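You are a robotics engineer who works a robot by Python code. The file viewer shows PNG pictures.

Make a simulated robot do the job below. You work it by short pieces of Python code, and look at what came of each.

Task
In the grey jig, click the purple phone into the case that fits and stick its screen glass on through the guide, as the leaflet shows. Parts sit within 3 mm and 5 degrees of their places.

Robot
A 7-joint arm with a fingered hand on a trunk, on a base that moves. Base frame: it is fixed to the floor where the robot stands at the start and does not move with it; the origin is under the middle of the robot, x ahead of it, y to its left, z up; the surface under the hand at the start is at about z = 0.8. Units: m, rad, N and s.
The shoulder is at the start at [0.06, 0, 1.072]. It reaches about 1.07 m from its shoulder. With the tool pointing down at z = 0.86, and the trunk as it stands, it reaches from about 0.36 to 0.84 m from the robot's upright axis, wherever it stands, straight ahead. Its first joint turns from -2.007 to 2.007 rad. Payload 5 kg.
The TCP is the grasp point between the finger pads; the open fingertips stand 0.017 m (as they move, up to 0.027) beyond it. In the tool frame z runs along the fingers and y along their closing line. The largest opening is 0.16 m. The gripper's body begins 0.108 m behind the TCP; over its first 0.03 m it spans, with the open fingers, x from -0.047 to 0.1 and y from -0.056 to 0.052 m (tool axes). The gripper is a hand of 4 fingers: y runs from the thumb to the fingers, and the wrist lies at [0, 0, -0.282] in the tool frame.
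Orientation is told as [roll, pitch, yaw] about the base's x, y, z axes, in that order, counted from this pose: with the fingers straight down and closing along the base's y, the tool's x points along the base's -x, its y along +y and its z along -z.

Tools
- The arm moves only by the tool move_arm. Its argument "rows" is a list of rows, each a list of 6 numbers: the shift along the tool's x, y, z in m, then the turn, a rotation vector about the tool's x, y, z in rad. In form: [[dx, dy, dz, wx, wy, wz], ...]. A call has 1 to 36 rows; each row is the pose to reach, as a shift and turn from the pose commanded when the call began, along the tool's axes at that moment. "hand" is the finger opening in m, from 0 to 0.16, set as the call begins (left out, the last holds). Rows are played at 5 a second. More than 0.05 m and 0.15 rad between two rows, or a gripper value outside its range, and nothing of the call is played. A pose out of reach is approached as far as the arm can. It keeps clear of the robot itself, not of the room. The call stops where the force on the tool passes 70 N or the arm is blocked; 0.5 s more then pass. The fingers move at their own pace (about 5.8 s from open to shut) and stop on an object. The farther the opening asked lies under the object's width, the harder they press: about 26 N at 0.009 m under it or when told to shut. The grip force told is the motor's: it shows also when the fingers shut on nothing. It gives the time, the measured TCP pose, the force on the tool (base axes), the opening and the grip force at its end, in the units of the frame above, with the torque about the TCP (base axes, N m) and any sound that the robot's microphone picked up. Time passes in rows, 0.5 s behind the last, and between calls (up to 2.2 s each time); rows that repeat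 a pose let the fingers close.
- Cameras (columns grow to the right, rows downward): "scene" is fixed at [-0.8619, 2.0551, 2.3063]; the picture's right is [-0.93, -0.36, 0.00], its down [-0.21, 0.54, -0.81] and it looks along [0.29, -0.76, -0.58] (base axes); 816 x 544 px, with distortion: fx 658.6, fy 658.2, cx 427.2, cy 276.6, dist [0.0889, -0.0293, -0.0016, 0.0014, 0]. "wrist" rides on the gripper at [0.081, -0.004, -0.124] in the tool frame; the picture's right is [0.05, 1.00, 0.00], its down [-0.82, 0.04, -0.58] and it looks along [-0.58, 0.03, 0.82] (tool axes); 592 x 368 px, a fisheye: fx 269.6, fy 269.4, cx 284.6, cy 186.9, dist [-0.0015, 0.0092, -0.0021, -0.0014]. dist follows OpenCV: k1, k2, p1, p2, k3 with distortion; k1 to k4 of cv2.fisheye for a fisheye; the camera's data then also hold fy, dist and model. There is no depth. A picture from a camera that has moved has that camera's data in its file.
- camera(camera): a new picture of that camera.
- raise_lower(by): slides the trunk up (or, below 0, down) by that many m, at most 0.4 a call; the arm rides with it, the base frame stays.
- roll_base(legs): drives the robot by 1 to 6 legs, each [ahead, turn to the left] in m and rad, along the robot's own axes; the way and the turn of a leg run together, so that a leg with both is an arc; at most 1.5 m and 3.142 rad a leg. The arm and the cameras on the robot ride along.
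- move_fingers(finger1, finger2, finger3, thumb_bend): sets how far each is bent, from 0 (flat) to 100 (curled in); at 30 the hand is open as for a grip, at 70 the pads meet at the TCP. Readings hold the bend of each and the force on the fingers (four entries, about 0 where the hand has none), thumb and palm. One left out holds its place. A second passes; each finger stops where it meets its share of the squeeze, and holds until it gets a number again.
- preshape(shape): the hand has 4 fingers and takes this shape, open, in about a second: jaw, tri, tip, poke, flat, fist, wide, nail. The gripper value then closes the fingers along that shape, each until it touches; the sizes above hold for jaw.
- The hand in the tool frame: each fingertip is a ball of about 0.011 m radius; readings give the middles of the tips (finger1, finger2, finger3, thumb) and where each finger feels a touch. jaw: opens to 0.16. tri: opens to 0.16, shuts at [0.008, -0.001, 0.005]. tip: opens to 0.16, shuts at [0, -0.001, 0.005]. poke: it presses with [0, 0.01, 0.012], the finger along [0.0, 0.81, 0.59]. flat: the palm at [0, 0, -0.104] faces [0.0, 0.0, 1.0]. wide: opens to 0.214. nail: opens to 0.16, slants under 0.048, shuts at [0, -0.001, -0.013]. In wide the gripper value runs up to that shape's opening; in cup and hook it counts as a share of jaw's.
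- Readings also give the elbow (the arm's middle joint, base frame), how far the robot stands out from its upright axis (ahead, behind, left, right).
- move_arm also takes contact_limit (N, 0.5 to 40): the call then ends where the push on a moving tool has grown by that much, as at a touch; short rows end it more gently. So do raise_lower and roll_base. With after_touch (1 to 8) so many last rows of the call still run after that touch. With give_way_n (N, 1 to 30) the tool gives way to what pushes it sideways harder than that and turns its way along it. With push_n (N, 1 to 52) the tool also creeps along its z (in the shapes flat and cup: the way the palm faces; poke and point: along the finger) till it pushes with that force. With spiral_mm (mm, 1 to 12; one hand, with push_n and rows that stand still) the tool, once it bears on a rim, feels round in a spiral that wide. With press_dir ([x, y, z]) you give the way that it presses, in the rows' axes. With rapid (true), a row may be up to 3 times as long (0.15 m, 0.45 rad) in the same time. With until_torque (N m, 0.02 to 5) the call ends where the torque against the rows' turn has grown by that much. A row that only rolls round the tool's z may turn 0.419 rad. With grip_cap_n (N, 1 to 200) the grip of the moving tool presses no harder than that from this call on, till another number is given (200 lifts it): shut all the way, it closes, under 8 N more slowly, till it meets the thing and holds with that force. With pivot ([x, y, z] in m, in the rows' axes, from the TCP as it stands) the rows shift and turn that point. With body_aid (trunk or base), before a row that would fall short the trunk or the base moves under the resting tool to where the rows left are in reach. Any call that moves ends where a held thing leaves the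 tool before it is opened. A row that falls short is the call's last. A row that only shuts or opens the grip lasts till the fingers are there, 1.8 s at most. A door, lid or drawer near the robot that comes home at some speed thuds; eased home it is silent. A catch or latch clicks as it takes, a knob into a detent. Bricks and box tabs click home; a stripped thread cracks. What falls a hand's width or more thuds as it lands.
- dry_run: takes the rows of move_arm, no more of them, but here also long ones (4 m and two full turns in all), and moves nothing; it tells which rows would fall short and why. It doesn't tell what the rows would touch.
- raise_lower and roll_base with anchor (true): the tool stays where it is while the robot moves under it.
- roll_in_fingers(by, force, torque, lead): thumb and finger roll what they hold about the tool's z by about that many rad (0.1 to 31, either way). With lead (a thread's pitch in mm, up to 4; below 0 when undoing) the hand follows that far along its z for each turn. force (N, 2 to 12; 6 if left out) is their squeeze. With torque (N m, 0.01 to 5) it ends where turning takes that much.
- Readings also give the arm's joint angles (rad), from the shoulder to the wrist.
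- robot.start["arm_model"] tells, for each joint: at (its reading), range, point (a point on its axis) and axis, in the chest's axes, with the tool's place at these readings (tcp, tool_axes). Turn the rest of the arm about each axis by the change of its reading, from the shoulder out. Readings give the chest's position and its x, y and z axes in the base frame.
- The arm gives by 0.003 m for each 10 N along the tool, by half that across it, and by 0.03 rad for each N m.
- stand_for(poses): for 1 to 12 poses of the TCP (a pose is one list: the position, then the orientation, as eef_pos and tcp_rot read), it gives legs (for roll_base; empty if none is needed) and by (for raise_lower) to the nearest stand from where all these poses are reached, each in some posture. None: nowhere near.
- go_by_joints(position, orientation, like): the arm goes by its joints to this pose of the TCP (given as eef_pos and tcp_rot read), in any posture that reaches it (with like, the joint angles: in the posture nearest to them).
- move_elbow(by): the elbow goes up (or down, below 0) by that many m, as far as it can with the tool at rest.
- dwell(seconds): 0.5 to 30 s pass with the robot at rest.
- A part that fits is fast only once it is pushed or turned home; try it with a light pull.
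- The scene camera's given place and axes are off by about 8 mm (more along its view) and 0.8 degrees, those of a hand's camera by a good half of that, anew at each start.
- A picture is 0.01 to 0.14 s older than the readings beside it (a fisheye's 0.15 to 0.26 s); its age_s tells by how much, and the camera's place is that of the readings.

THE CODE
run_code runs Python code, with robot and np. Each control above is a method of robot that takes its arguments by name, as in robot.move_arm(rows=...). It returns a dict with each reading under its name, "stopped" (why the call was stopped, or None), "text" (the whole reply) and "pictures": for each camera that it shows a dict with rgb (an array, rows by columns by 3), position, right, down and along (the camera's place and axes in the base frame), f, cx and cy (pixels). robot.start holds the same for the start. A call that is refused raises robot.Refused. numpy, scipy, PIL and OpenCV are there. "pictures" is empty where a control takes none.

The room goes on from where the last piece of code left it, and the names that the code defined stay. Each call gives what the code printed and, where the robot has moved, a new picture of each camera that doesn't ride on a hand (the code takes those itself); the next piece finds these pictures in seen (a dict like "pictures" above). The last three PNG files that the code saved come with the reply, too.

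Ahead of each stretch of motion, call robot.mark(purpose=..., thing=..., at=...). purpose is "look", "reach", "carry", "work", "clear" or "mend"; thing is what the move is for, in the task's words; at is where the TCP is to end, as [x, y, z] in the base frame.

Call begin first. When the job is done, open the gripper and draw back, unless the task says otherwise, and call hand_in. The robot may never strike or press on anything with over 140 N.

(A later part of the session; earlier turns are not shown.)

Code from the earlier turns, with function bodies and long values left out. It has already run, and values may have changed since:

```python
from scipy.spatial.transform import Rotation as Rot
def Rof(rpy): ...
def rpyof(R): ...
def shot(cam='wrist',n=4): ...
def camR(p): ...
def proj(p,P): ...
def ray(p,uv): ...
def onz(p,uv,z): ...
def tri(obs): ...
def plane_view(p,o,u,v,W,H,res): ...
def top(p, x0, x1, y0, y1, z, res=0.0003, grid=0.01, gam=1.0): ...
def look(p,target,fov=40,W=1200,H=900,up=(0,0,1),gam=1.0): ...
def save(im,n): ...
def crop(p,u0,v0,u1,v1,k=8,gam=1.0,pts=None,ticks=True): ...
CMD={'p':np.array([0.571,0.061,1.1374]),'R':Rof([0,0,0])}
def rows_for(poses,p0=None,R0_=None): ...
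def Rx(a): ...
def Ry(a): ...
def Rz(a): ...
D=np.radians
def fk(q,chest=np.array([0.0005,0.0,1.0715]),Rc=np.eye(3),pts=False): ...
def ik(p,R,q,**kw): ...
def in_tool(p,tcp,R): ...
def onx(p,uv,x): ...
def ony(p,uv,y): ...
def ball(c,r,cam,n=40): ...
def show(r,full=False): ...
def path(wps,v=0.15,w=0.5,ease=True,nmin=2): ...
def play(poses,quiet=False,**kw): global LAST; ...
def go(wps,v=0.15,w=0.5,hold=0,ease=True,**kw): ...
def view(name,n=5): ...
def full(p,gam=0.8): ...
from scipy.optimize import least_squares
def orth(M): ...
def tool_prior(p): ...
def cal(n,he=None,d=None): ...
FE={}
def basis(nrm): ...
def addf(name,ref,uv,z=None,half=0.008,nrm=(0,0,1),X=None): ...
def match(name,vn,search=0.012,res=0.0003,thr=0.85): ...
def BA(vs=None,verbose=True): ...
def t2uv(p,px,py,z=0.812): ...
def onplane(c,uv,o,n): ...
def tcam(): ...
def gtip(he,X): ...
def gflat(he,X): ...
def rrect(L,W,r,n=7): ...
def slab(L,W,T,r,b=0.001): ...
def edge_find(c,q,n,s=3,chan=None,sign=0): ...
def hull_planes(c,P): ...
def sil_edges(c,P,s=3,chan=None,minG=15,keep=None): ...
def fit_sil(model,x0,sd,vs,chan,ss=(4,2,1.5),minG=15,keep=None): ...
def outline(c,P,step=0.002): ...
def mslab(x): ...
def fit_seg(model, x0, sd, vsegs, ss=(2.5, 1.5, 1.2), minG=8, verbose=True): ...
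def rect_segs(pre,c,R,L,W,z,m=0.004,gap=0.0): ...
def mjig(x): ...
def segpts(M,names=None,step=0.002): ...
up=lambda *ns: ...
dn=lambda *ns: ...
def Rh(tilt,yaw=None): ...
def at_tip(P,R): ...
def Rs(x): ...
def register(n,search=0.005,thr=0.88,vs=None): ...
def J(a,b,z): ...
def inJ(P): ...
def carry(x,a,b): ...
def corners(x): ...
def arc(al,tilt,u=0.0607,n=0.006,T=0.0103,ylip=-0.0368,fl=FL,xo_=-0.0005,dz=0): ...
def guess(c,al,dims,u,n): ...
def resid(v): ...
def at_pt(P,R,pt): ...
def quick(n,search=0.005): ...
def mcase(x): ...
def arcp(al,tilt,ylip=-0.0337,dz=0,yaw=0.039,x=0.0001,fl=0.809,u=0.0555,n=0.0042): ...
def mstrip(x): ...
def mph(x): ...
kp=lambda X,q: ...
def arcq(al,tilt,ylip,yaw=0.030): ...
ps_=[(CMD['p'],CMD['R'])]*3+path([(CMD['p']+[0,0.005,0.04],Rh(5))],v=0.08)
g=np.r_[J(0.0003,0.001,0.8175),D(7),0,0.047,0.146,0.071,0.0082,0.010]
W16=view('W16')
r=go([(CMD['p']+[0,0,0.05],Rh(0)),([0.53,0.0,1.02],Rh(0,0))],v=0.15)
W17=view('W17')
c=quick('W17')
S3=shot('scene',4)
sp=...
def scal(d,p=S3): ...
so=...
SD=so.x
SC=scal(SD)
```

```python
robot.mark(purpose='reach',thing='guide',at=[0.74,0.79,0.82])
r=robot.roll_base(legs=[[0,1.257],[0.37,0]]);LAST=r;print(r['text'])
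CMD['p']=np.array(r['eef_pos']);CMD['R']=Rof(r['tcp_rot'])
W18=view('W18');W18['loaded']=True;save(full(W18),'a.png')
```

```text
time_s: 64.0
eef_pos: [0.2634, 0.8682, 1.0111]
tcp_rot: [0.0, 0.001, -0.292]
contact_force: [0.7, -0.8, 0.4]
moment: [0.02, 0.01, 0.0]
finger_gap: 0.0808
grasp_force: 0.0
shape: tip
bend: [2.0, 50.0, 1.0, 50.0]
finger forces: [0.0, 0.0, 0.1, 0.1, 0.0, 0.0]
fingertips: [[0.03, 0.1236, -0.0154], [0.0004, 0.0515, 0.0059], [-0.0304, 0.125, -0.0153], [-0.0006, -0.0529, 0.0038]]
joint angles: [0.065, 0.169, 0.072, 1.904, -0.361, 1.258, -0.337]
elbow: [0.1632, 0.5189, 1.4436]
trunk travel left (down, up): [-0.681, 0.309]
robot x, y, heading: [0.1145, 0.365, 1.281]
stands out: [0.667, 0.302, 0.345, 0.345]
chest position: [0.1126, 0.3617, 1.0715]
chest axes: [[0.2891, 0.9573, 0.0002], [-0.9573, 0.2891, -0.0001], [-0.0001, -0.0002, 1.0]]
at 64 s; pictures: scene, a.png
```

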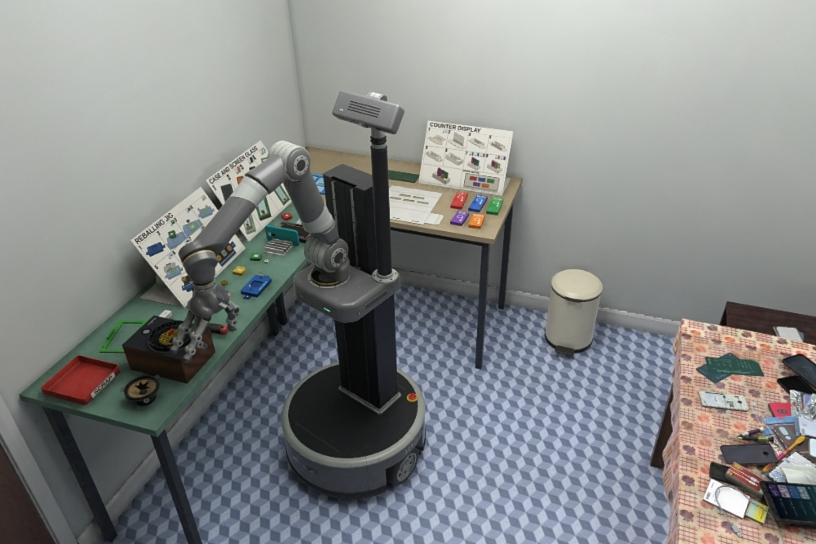

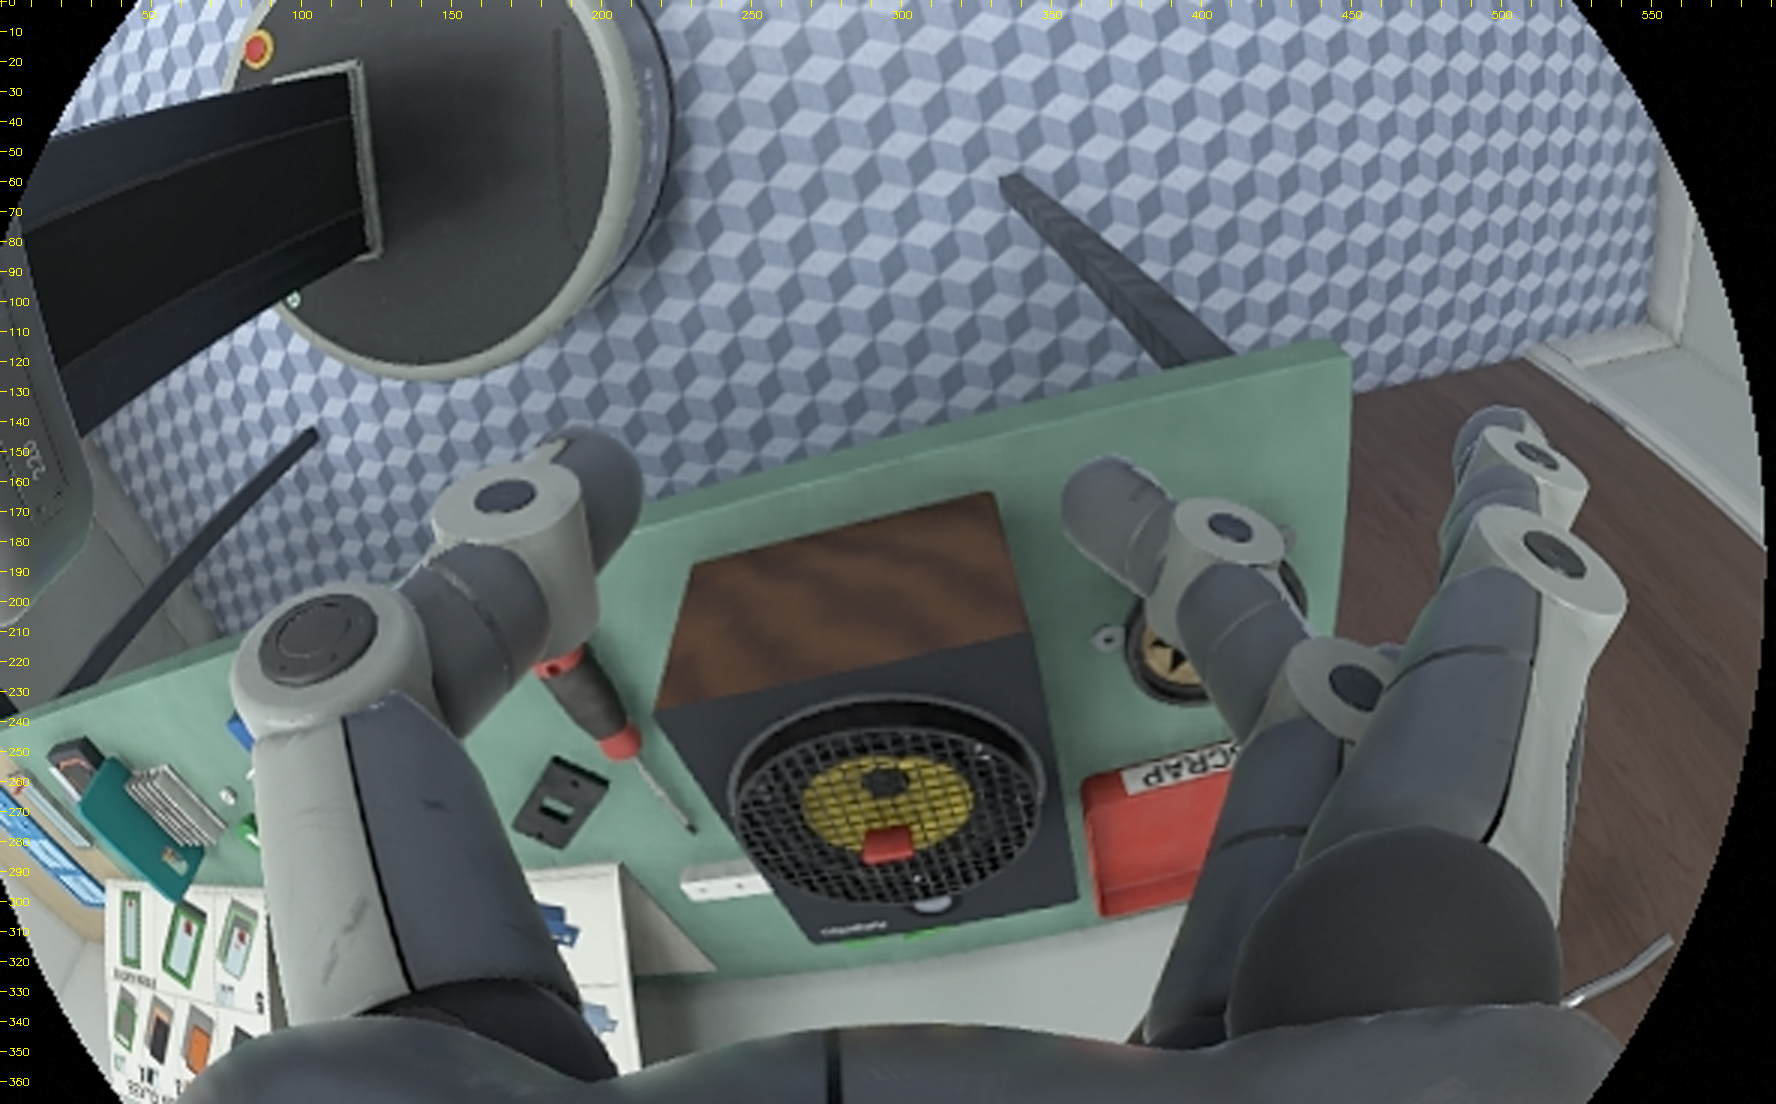

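```python
e=proj(SC,np.array([a for a,b in sp]))-np.array([b for a,b in sp]);print(np.round(e,1).tolist())
so=least_squares(lambda d:np.r_[d[:3]/0.008,d[3:]/0.014,((proj(scal(d),np.array([a for a,b in sp]))-np.array([b for a,b in sp]))/0.4).ravel()],np.zeros(6),x_scale=.001,loss='cauchy',f_scale=2);SD=so.x;SC=scal(SD);print(SD)
e=proj(SC,np.array([a for a,b in sp]))-np.array([b for a,b in sp]);print(np.round(e,1).tolist())
c=cal('W18');w3=lambda u,v:(u/3-.33,v/3-.33);s1=lambda u,v:(20+u/5-.4,170+v/5-.4)
for n,a,b in[('topNL',(1029,634),(805,950)),('topFL',(1078,901),(510,876)),('topFR',(812,944),(668,728)),('botNL',(993,492),(835,1066)),('botNR',(692,565),(976,905)),('tab',(888,858),(757,797))]: print(n,tri([(c,w3(*a)),(SC,s1(*b))]))
RG_=Rof([0,0,D(-71)])
ps_=[(np.array([0.55,0.83,1.015]),Rof([0,0,D(-50)])),(np.array([0.70,0.80,0.99]),RG_),(np.array([0.74,0.79,0.90]),RG_),(np.array([0.74,0.79,0.818]),RG_)]
print(robot.dry_run(rows=rows_for(ps_))['text'])
q=r['joint angles']
for p,R in ps_:
    q,e,el=ik(p,R,q,chest=np.array(r['chest position']),Rc=np.array(r['chest axes']).T);print(np.round(q,2),round(e,4),np.round(el,2))
```

```text
[[0.3, -0.2], [-0.0, 0.1], [-0.2, 0.4], [0.6, -0.3], [0.4, -0.7], [-0.3, 0.0], [-0.3, 0.5], [10.5, -10.1], [-10.3, 9.9], [-0.2, -0.1], [-0.4, 0.5]]
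[-0.00375038 -0.00391363  0.00252909 -0.00213076 -0.00135552 -0.00306557]
[[0.3, -0.0], [-0.1, 0.3], [0.1, 0.1], [0.4, -0.1], [0.0, -0.3], [-0.2, -0.1], [-0.1, 0.3], [10.4, -10.1], [-10.6, 10.0], [-0.2, -0.5], [-0.0, 0.3]]
topNL (array([0.39073975, 0.90482512, 0.90827237]), [array([-0.4, -2.6]), array([-0.7, -0.6])])
topFL (array([0.59948096, 0.91537539, 0.91060041]), [array([ 0.1, -0.2]), array([ 0. , -0.1])])
topFR (array([0.61009322, 0.75898117, 0.90811472]), [array([0.1, 0. ]), array([0.1, 0. ])])
botNL (array([0.39171983, 0.9056448 , 0.8072437 ]), [array([-0.2, -0.6]), array([-0.2, -0.1])])
botNR (array([0.39292323, 0.7552408 , 0.81582818]), [array([-0.1, -0.3]), array([-0.1, -0. ])])
tab (array([0.46963066, 0.83303598, 0.94758028]), [array([-0.1,  0.5]), array([0.1, 0.2])])
every row is in reach
fingertips at the last pose, as now bent (base frame): [[0.848, 0.859, 0.832], [0.789, 0.807, 0.811], [0.869, 0.802, 0.832], [0.691, 0.773, 0.813]]
[ 0.38  0.46 -0.17  1.48 -0.33  1.43 -0.39] 0.0 [0.26 0.58 1.4 ]
[ 0.56  0.77 -0.25  1.05 -0.3   1.6  -0.31] 0.0 [0.36 0.61 1.32]
[ 0.62  0.92 -0.24  1.   -0.23  1.47 -0.3 ] 0.0 [0.4  0.62 1.27]
[ 0.62  1.01 -0.22  1.05 -0.16  1.29 -0.25] 0.0 [0.41 0.62 1.24]
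at 64 s; pictures: scene
```

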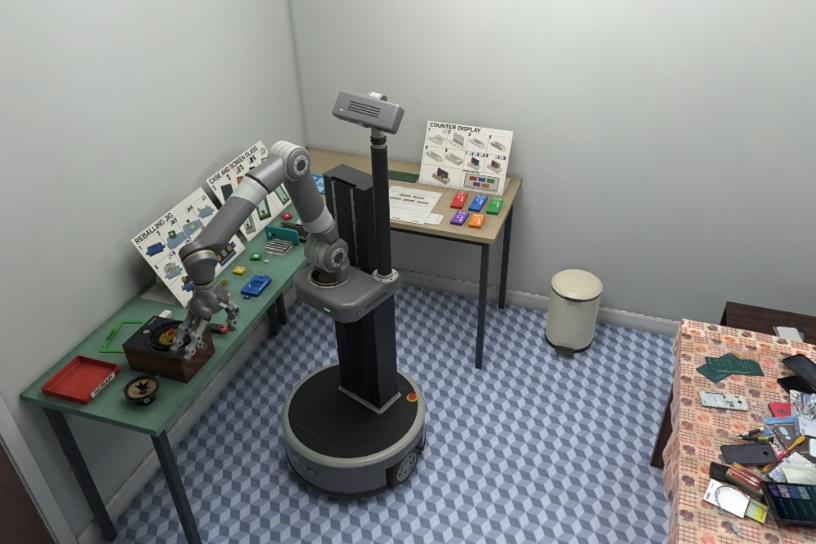

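```python
r=robot.preshape(shape='jaw')
r=go([([0.52,0.835,1.015],Rof([0,0,D(-50)])),([0.66,0.805,1.005],Rof([0,0,D(-68)])),([0.715,0.795,0.965],RG_)],v=0.2,w=0.5,hand=0.125)
W19=view('W19');save(full(W19),'a.png')
```

```text
{'stopped': None, 'time_s': 68.4, 'eef_pos': [0.7162, 0.7912, 0.9643], 'tcp_rot': [0.0, 0.0, -1.237], 'contact_force': [0.2, -0.5, 0.0], 'moment': [-0.02, -0.01, -0.01], 'finger_gap': 0.1243, 'grasp_force': 0.0, 'finger forces': [0.0, 0.1, 0.0, 0.1, 0.0, 0.1], 'fingertips': [[0.0296, 0.0726, 0.0065], [-0.0012, 0.0728, 0.007], [-0.0299, 0.0729, 0.0073], [0.0002, -0.074, 0.0039]], 'joint angles': [0.583, 0.81, -0.253, 1.044, -0.271, 1.559, -0.326]}
{"joints allow a turn about the tool's z of": [4.538, -2.967]}
cmd [0.715 0.795 0.965] [ 0.     0.    -1.239]
at 68 s; pictures: scene, a.png
```

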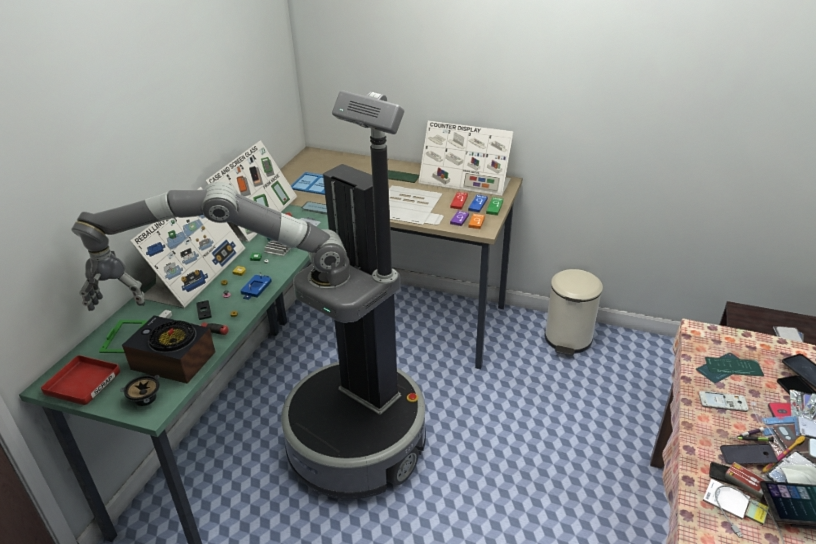

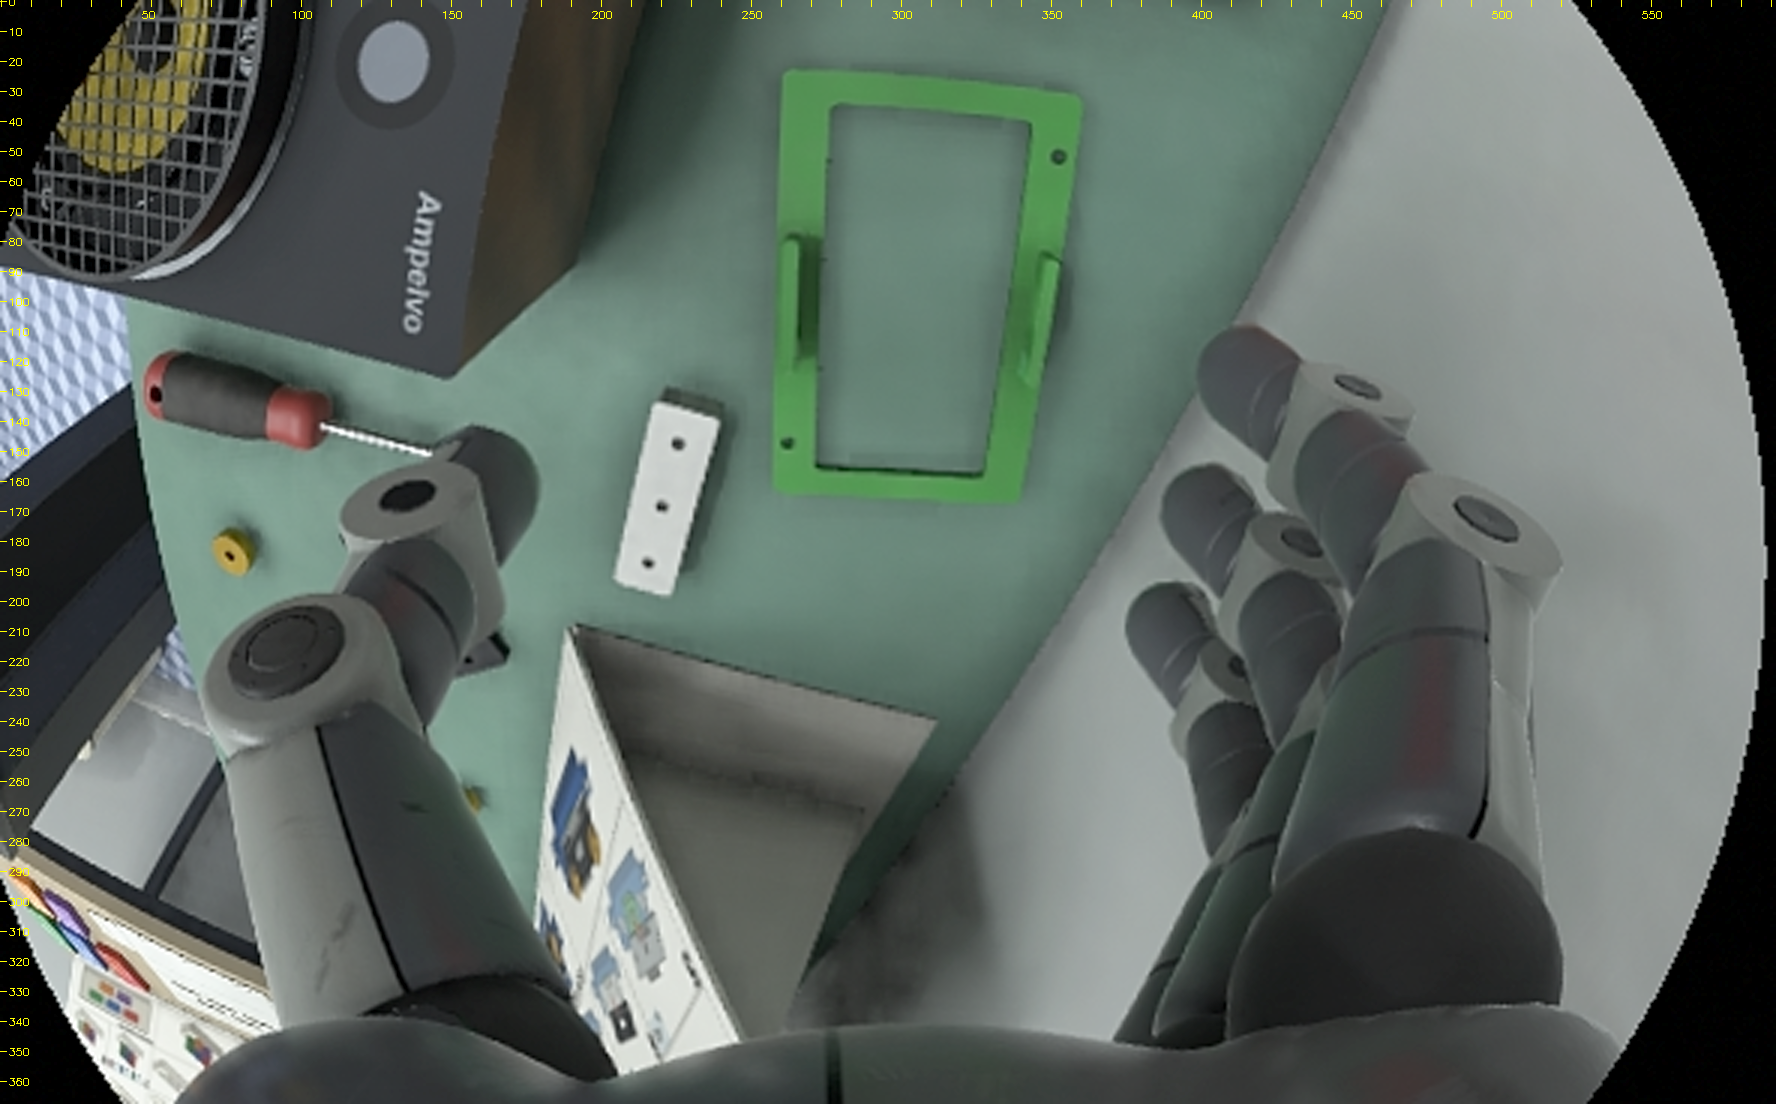

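```python
W19['loaded']=True;W19.pop('prior',None);c=cal('W19');print(c['tcp']-CMD['p'])
GN=(0,0.7,-1)
def mguide(x):
    R=Rz(x[5])@Ry(x[4])@Rx(x[3]);return {**rect_segs('o',x[:3],R,x[6],x[7],0,m=0.006,gap=.035),**rect_segs('w',x[:3],R,x[8],x[9],0,m=0.006,gap=.035)}
h1=onz(c,w3(1059,157),0.803);h2=onz(c,w3(787,443),0.803);print(h1,h2,np.linalg.norm(h1-h2))
SG={**{k:(GN,-1) for k in('oF','oN','oL1','oL2','oR1','oR2')},**{k:(GN,1) for k in('wF','wN','wL1','wL2','wR1','wR2')}}
xg=fit_seg(mguide,np.r_[(h1+h2)/2,0,0,D(-71),0.176,0.104,0.146,0.071],np.array([.005,.005,.004,.003,.003,.05,.001,.003,.005,.005]),{'W19':SG},ss=(4,2,1.5))
Rg=Rz(xg[5]);print((h1-xg[:3])@Rg,(h2-xg[:3])@Rg)
save(crop(c,240,10,380,180,k=7,gam=0.8,pts=segpts(mguide(xg))),'a.png')
print('wall',[np.round(onz(c,w3(*u),0.7995),3) for u in[(1380,20),(1250,290),(1100,550)]])
for z in(0.812,0.816,0.82): print(z,[np.round((onz(c,w3(*u),z)-xg[:3])@Rg,4) for u in[(783,243),(797,243),(780,368),(1060,262),(1045,260),(1035,385)]])
```

```text
[ 0.00130224 -0.00381847 -0.00110937]
[0.76546562 0.86165489 0.803     ] [0.7184099  0.71823507 0.803     ] 0.1509419991736831
[('W19', 'oF', 24, 0.03), ('W19', 'oN', 6, -1.45), ('W19', 'oL1', 13, 0.2), ('W19', 'oL2', 11, 0.16), ('W19', 'oR1', 13, -0.29), ('W19', 'oR2', 11, -0.11), ('W19', 'wF', 15, -0.11), ('W19', 'wN', 18, 0.04), ('W19', 'wL1', 9, -0.19), ('W19', 'wL2', 7, -0.32), ('W19', 'wR1', 9, 0.27), ('W19', 'wR2', 7, 0.58)]
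[ 0.7433  0.7887  0.7933  0.0006 -0.0009 -1.2418  0.1748  0.1062  0.1462  0.0704] sd [0.3  0.4  1.55 2.65 2.58 0.86 0.89 0.57 0.78 0.4 ]
[-0.06184084  0.04456522  0.00972717] [ 0.0586847  -0.04630326  0.00972717]
wall [array([0.854, 0.978, 0.8  ]), array([0.86 , 0.853, 0.8  ]), array([0.866, 0.72 , 0.8  ])]
0.812 [array([-0.0243, -0.049 ,  0.0187]), array([-0.0245, -0.0442,  0.0187]), array([ 0.023 , -0.049 ,  0.0187]), array([-0.0251,  0.048 ,  0.0187]), array([-0.0252,  0.0424,  0.0187]), array([0.0233, 0.0462, 0.0187])]
0.816 [array([-0.0252, -0.0487,  0.0227]), array([-0.0254, -0.044 ,  0.0227]), array([ 0.0214, -0.0487,  0.0227]), array([-0.026 ,  0.0469,  0.0227]), array([-0.0261,  0.0414,  0.0227]), array([0.0217, 0.0451, 0.0227])]
0.82 [array([-0.0261, -0.0484,  0.0267]), array([-0.0263, -0.0438,  0.0267]), array([ 0.0198, -0.0484,  0.0267]), array([-0.027 ,  0.0457,  0.0267]), array([-0.027 ,  0.0404,  0.0267]), array([0.0201, 0.044 , 0.0267])]
at 68 s; pictures: a.png
```

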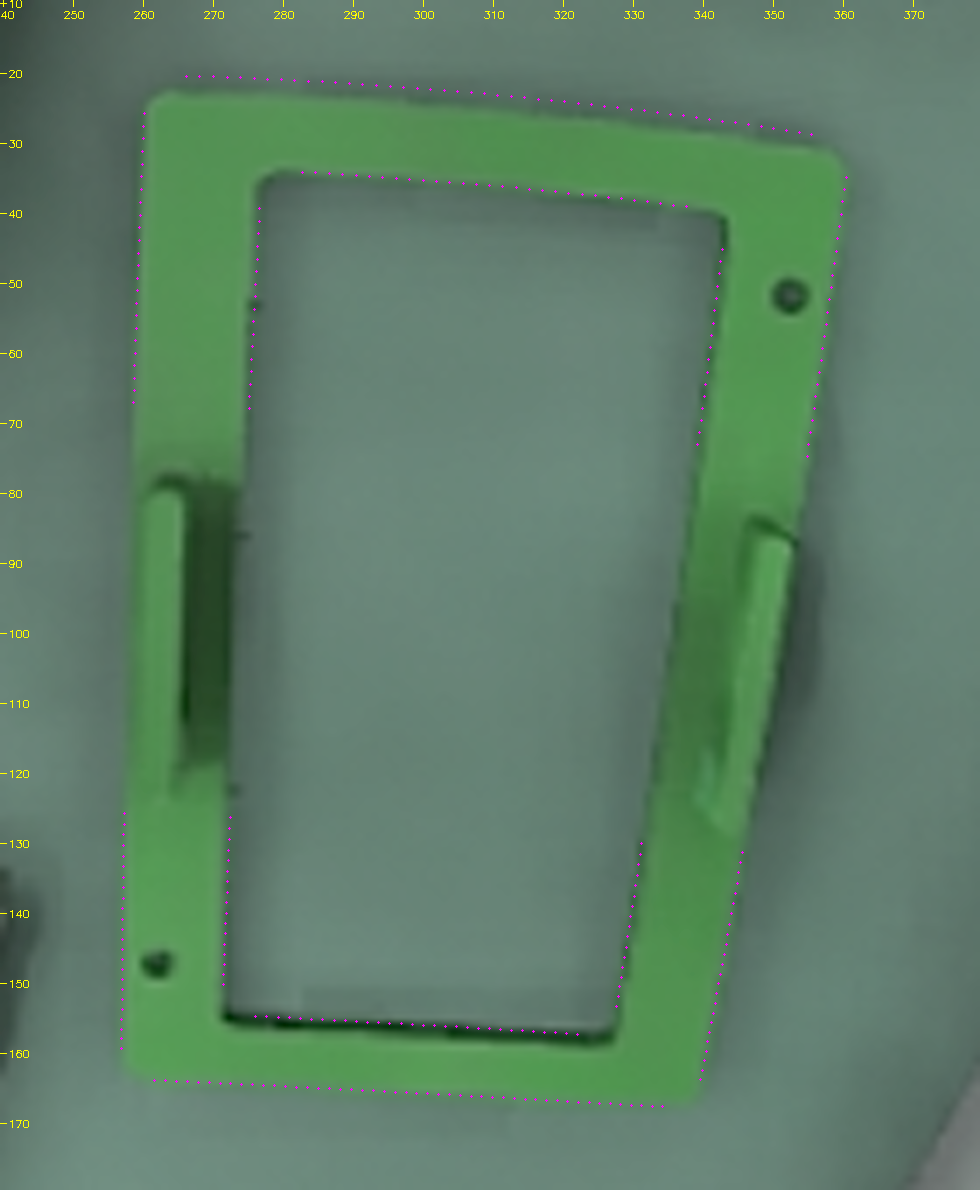

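```python
CMD['p']=c['tcp'].copy()
r=go([([0.738,0.791,0.90],RG_),([0.742,0.790,0.852],RG_)],v=0.1,hand=0.114)
W20=view('W20');c=cal('W20');save(full(W20),'a.png')
save(crop(c,180,10,400,240,k=6,gam=0.8),'b.png')
```

```text
{'stopped': None, 'time_s': 70.5, 'eef_pos': [0.7408, 0.7929, 0.8531], 'tcp_rot': [0.0, 0.0, -1.237], 'contact_force': [-0.4, -0.3, 0.0], 'moment': [0.02, -0.01, 0.01], 'finger_gap': 0.1139, 'grasp_force': 0.1, 'finger forces': [0.0, 0.0, 0.0, 0.1, 0.0, 0.0], 'fingertips': [[0.0292, 0.0681, 0.0059], [-0.0004, 0.0683, 0.0064], [-0.0302, 0.0682, 0.0064], [-0.0008, -0.0704, 0.004]], 'joint angles': [0.62, 0.977, -0.227, 1.025, -0.183, 1.37, -0.278]}
{"joints allow a turn about the tool's z of": [4.363, -2.967]}
cmd [0.742 0.79  0.852] [ 0.     0.    -1.239]
at 70 s; pictures: scene, a.png, b.png
```

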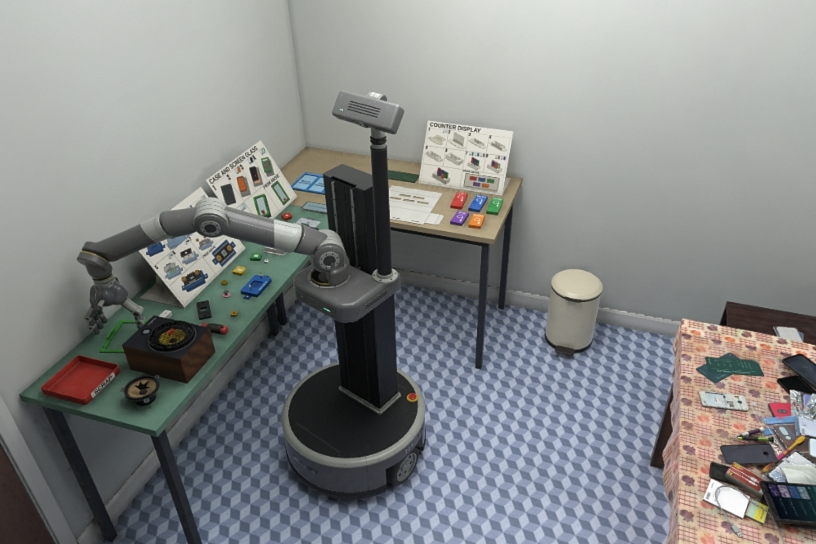

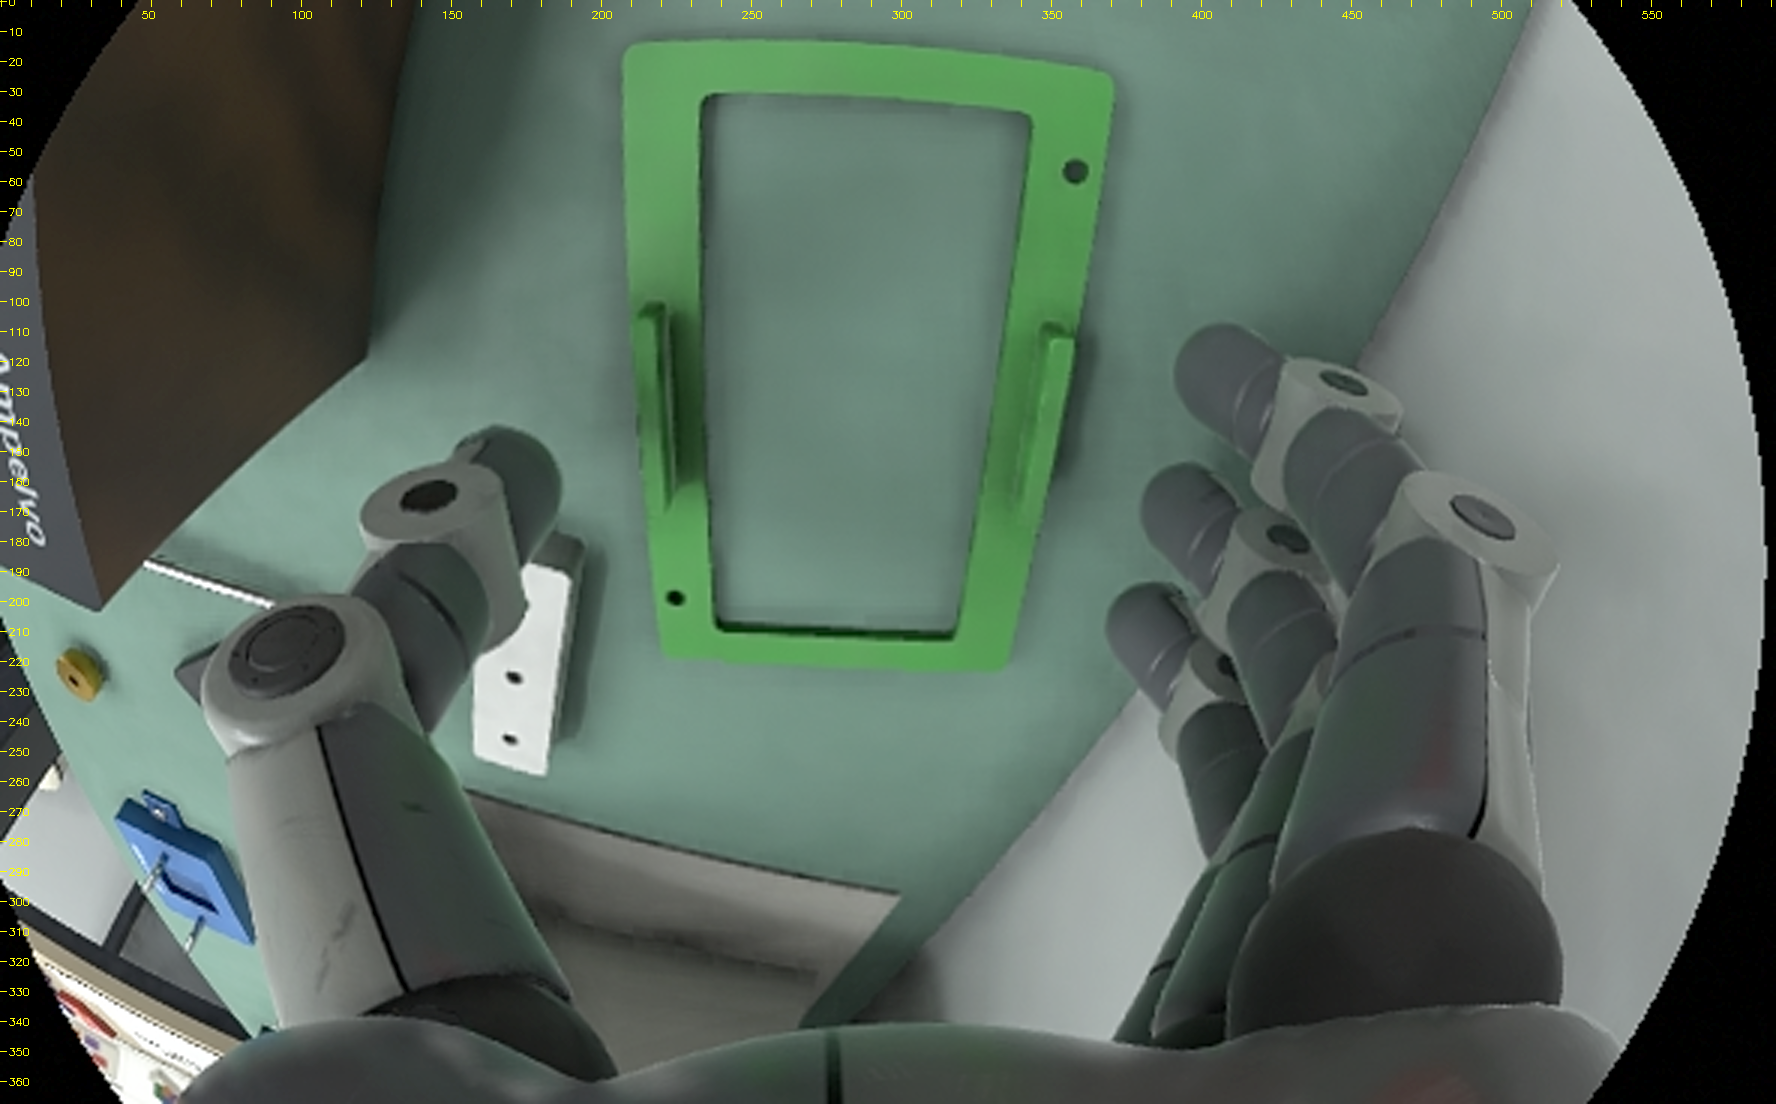

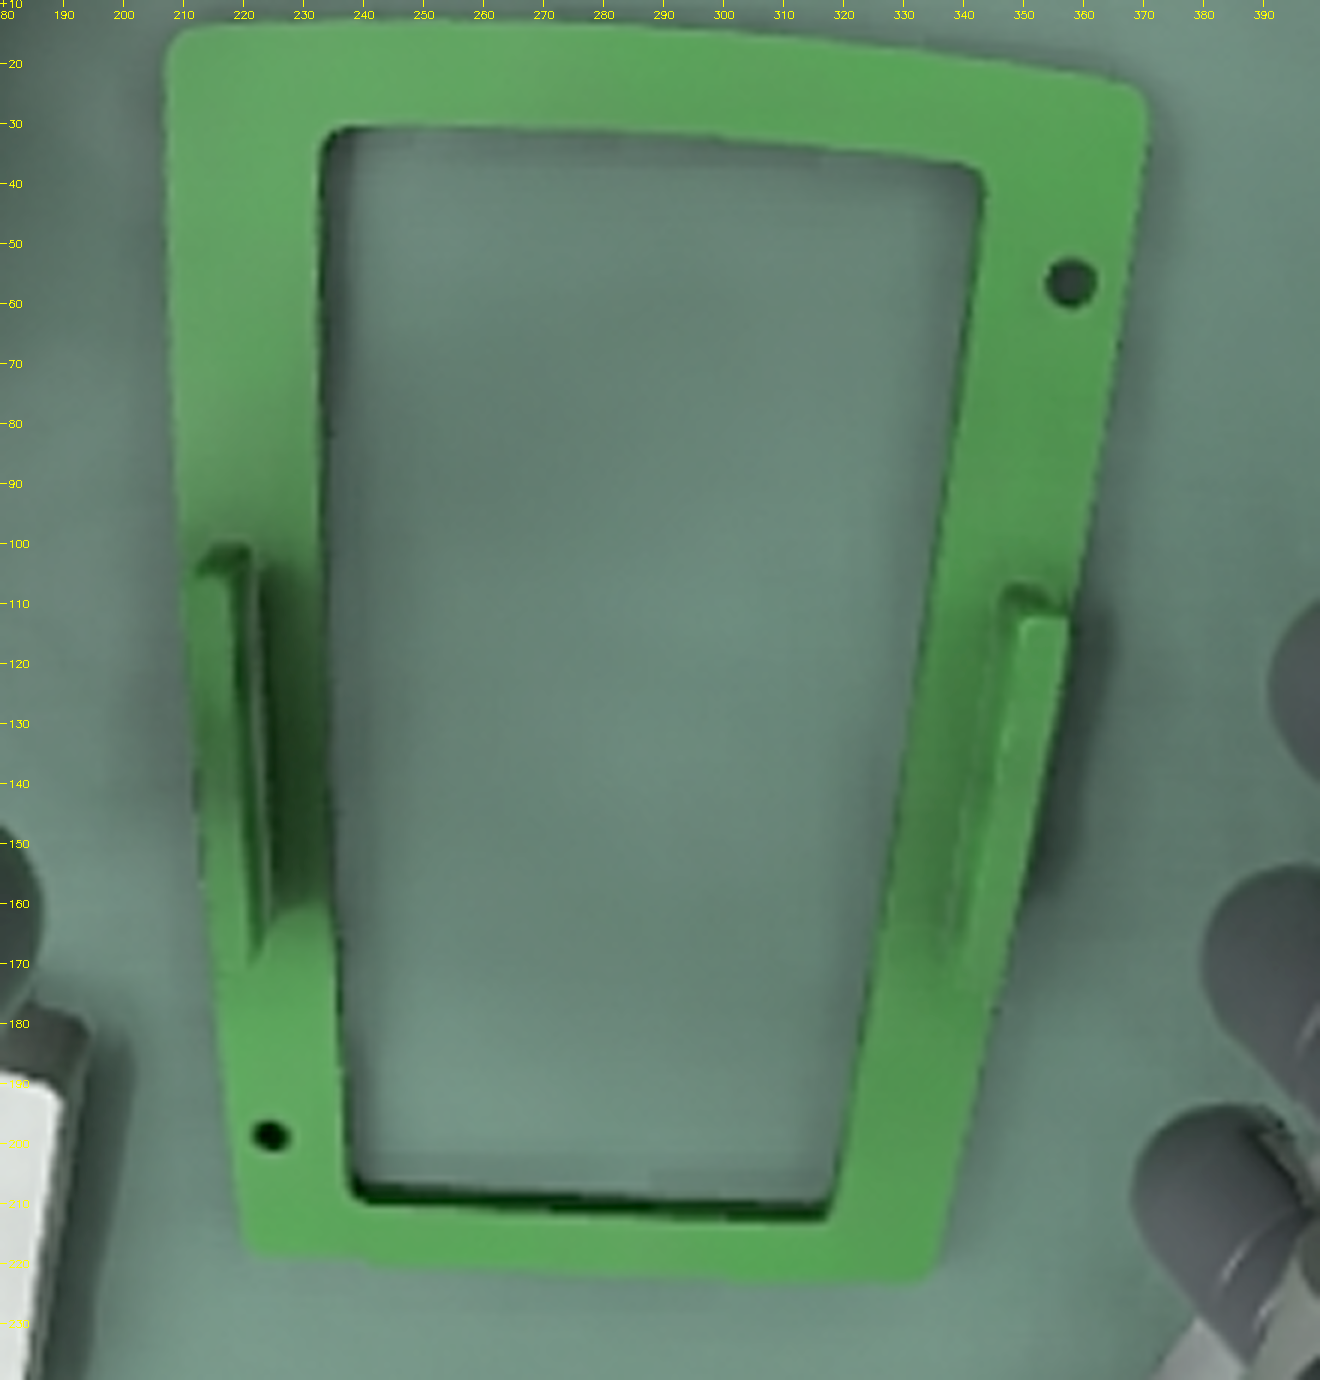

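```python
GG=(-0.5,1,-0.5)
SG={**{k:(GG,-1) for k in('oF','oN','oL1','oL2','oR1','oR2')},**{k:(GG,1) for k in('wF','wN','wL1','wL2','wR1','wR2')}}
h1=onz(c,(358,56.5),0.804);h2=onz(c,(224.6,198.8),0.804);print(h1,h2,np.linalg.norm(h1-h2))
xg=fit_seg(mguide,np.r_[(h1+h2)/2,0,0,D(-71),0.168,0.103,0.143,0.069],np.array([.005,.005,.0005,.01,.01,.05,.01,.005,.005,.005]),{'W20':SG},ss=(5,3,2))
Rg=Rs(xg);print((h1-xg[:3])@Rg,(h2-xg[:3])@Rg)
print('rib base',[np.round((onz(c,u,0.804)-xg[:3])@Rg,4) for u in[(221,100),(346.5,107),(216,100),(352.5,107)]])
for z in(0.810,0.812,0.814,0.816): print(z,[np.round((onz(c,u,z)-xg[:3])@Rg,4) for u in[(218,105.5),(350,112),(211.5,105),(357.5,112)]])
print('tcp',c['tcp'],'guide-tcp',xg[:3]-c['tcp'],rpyof(c['R']))
# pins on the jig
print(inJ(tri([(cal('W5'),(196,73.3)),(cal('W6'),(183.3,105.7)),(cal('W14'),(174,111)),(cal('W12'),(192.5,46)),(cal('W3'),(201.5,282.3)),(cal('W0'),(269,6.5))])[0]))
for v,a,b in[('W5',(200,68.7),None),('W6',(189.3,100),(357,220.5)),('W13',(186,97.5),(358,213.5)),('W14',(180.3,104),(360.3,226)),('W15',(200,96),(348.7,206.7)),('W17',(237,56.8),(336.8,127.7))]:
    print(v,np.round(inJ(onz(cal(v),a,0.8172)),4),b and np.round(inJ(onz(cal(v),b,0.8172)),4))
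print('hole dia',np.linalg.norm(onz(c,(353.8,56.5),0.804)-onz(c,(362.2,56.5),0.804)))
save(crop(c,180,5,400,240,k=5,gam=0.8,pts=segpts(mguide(xg))),'b.png')
```

```text
[0.76440476 0.86206657 0.804     ] [0.71813    0.71957607 0.804     ] 0.149816208470418
[('W20', 'oF', 33, 0.03), ('W20', 'oN', 48, -0.0), ('W20', 'oL1', 20, 0.11), ('W20', 'oL2', 13, 0.05), ('W20', 'oR1', 20, -0.09), ('W20', 'oR2', 13, -0.05), ('W20', 'wF', 22, -0.04), ('W20', 'wN', 30, 0.02), ('W20', 'wL1', 15, -0.14), ('W20', 'wL2', 10, -0.33), ('W20', 'wR1', 15, 0.11), ('W20', 'wR2', 10, 0.13)]
[ 0.7412  0.7907  0.804   0.0088  0.0015 -1.2408  0.1657  0.102   0.143   0.0687] sd [0.09 0.22 0.5  2.44 1.61 0.41 0.49 0.3  0.43 0.21]
[-0.06005019  0.04506126 -0.00047359] [ 0.05976143 -0.04487836  0.0004953 ]
rib base [array([-0.0246, -0.0426,  0.0003]), array([-0.0243,  0.0424, -0.0004]), array([-0.0246, -0.0461,  0.0004]), array([-0.0248,  0.0466, -0.0004])]
0.81 [array([-0.0226, -0.0434,  0.0064]), array([-0.023 ,  0.0438,  0.0056]), array([-0.023 , -0.0478,  0.0064]), array([-0.0235,  0.049 ,  0.0055])]
0.812 [array([-0.0233, -0.0429,  0.0084]), array([-0.0236,  0.0433,  0.0076]), array([-0.0236, -0.0473,  0.0084]), array([-0.0242,  0.0484,  0.0076])]
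0.814 [array([-0.024 , -0.0424,  0.0103]), array([-0.0243,  0.0427,  0.0096]), array([-0.0243, -0.0467,  0.0104]), array([-0.0249,  0.0477,  0.0096])]
0.816 [array([-0.0246, -0.0419,  0.0123]), array([-0.025 ,  0.0422,  0.0116]), array([-0.025 , -0.0462,  0.0124]), array([-0.0255,  0.0471,  0.0116])]
tcp [0.74154597 0.79196809 0.85257956] guide-tcp [-0.00031825 -0.00131294 -0.04859144] [-0.00002612  0.000187   -1.23632769]
[-0.05965557  0.04435594  0.82773551]
W5 [-0.0599  0.0446  0.8172] None
W6 [-0.0599  0.0446  0.8172] [ 0.0616 -0.0459  0.8172]
W13 [-0.0605  0.0441  0.8172] [ 0.0616 -0.0459  0.8172]
W14 [-0.0599  0.0445  0.8172] [ 0.0609 -0.0459  0.8172]
W15 [-0.06    0.0452  0.8172] [ 0.0613 -0.0455  0.8172]
W17 [-0.0604  0.0434  0.8172] [ 0.0621 -0.0468  0.8172]
hole dia 0.005605923164266949
at 70 s; pictures: b.png
```

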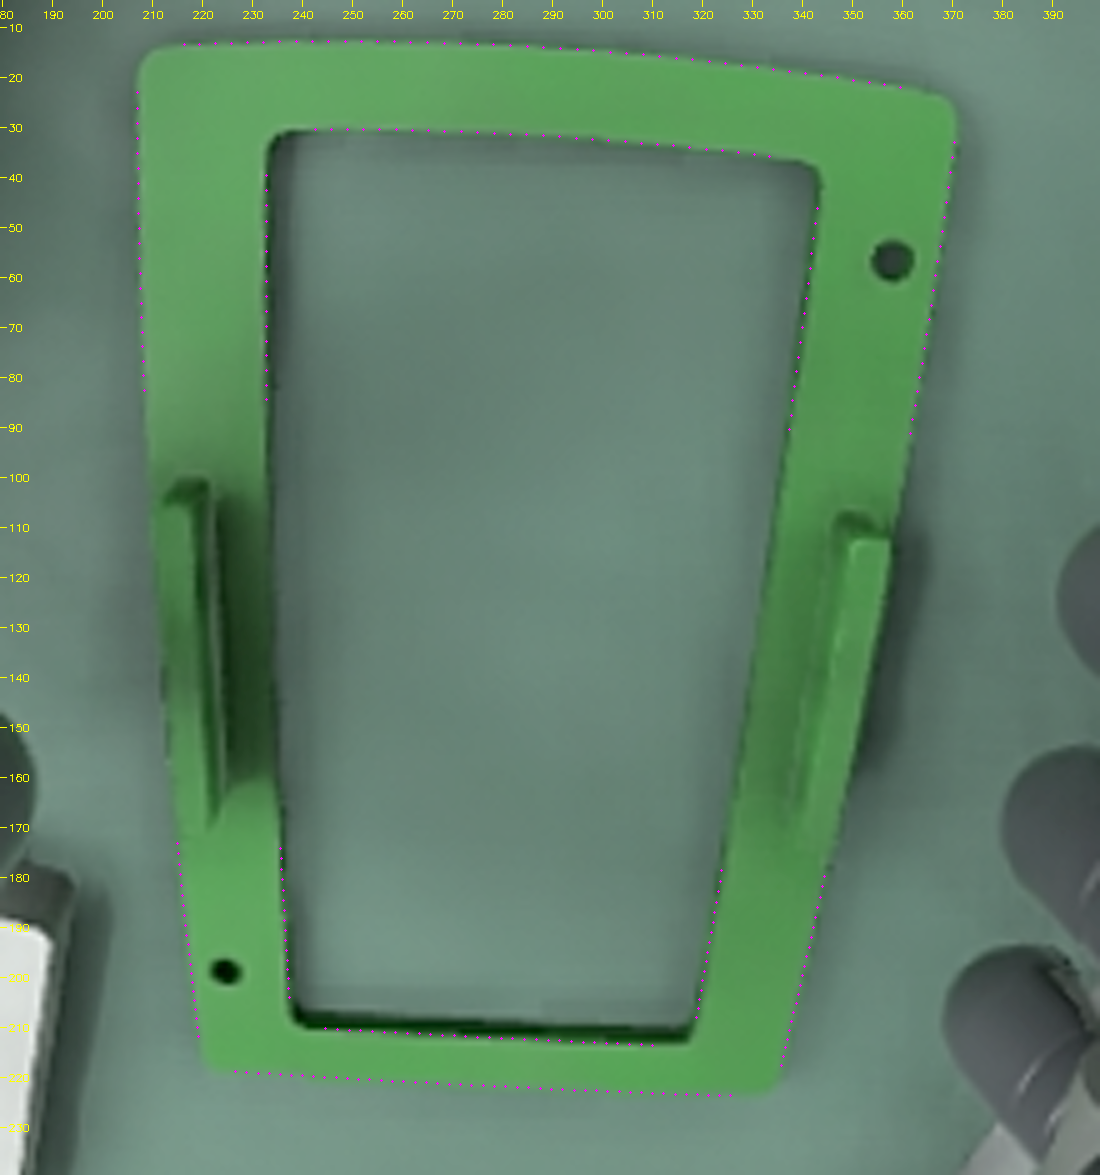

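```python
tgt=CMD['p']+np.r_[xg[:2],0.8203]-c['tcp']
r=go([(tgt,Rz(-0.003)@RG_)],v=0.05,contact_limit=5)
r=play([(CMD['p'],CMD['R'])]*6,hand=0.082,grip_cap_n=9)
W21=view('W21');save(full(W21),'a.png')
```

```text
{'stopped': None, 'time_s': 72.4, 'eef_pos': [0.7404, 0.7916, 0.8203], 'tcp_rot': [0.001, 0.001, -1.243], 'contact_force': [-0.2, 0.3, -0.4], 'moment': [-0.03, -0.02, -0.03], 'finger_gap': 0.1139, 'grasp_force': 0.1, 'finger forces': [0.1, 0.1, 0.0, 0.1, 0.0, 0.0], 'fingertips': [[0.0292, 0.0681, 0.0059], [-0.0004, 0.0683, 0.0064], [-0.0302, 0.0682, 0.0064], [-0.0008, -0.0704, 0.004]], 'joint angles': [0.621, 1.011, -0.222, 1.044, -0.154, 1.304, -0.248]}
{"joints allow a turn about the tool's z of": [4.014, -3.142]}
cmd [0.7417 0.7887 0.8197] [ 0.     0.    -1.242]
{'stopped': None, 'time_s': 74.4, 'eef_pos': [0.7403, 0.7915, 0.8204], 'tcp_rot': [0.001, 0.001, -1.243], 'contact_force': [-0.5, 0.6, -0.5], 'moment': [0.01, -0.01, 0.03], 'finger_gap': 0.0891, 'grasp_force': 8.6, 'finger forces': [2.5, 2.7, 3.2, 0.1, 9.1, 0.0], 'fingertips': [[0.0301, 0.0525, 0.0055], [-0.0001, 0.0536, 0.0061], [-0.0293, 0.0519, 0.0058], [-0.0005, -0.0609, 0.0046]], 'joint angles': [0.62, 1.011, -0.222, 1.045, -0.154, 1.302, -0.248]}
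{'mean force': [0.2, -0.06, 0.18], 'touch': [[0.0252, 0.0446, 0.0069], [-0.0002, 0.0452, 0.0075], [-0.0248, 0.0449, 0.0062], [0.0004, -0.0506, 0.0038]], "joints allow a turn about the tool's z of": [4.014, -3.142]}
cmd [0.7417 0.7887 0.8197] [ 0.     0.    -1.242]
at 74 s; pictures: scene, a.png
```

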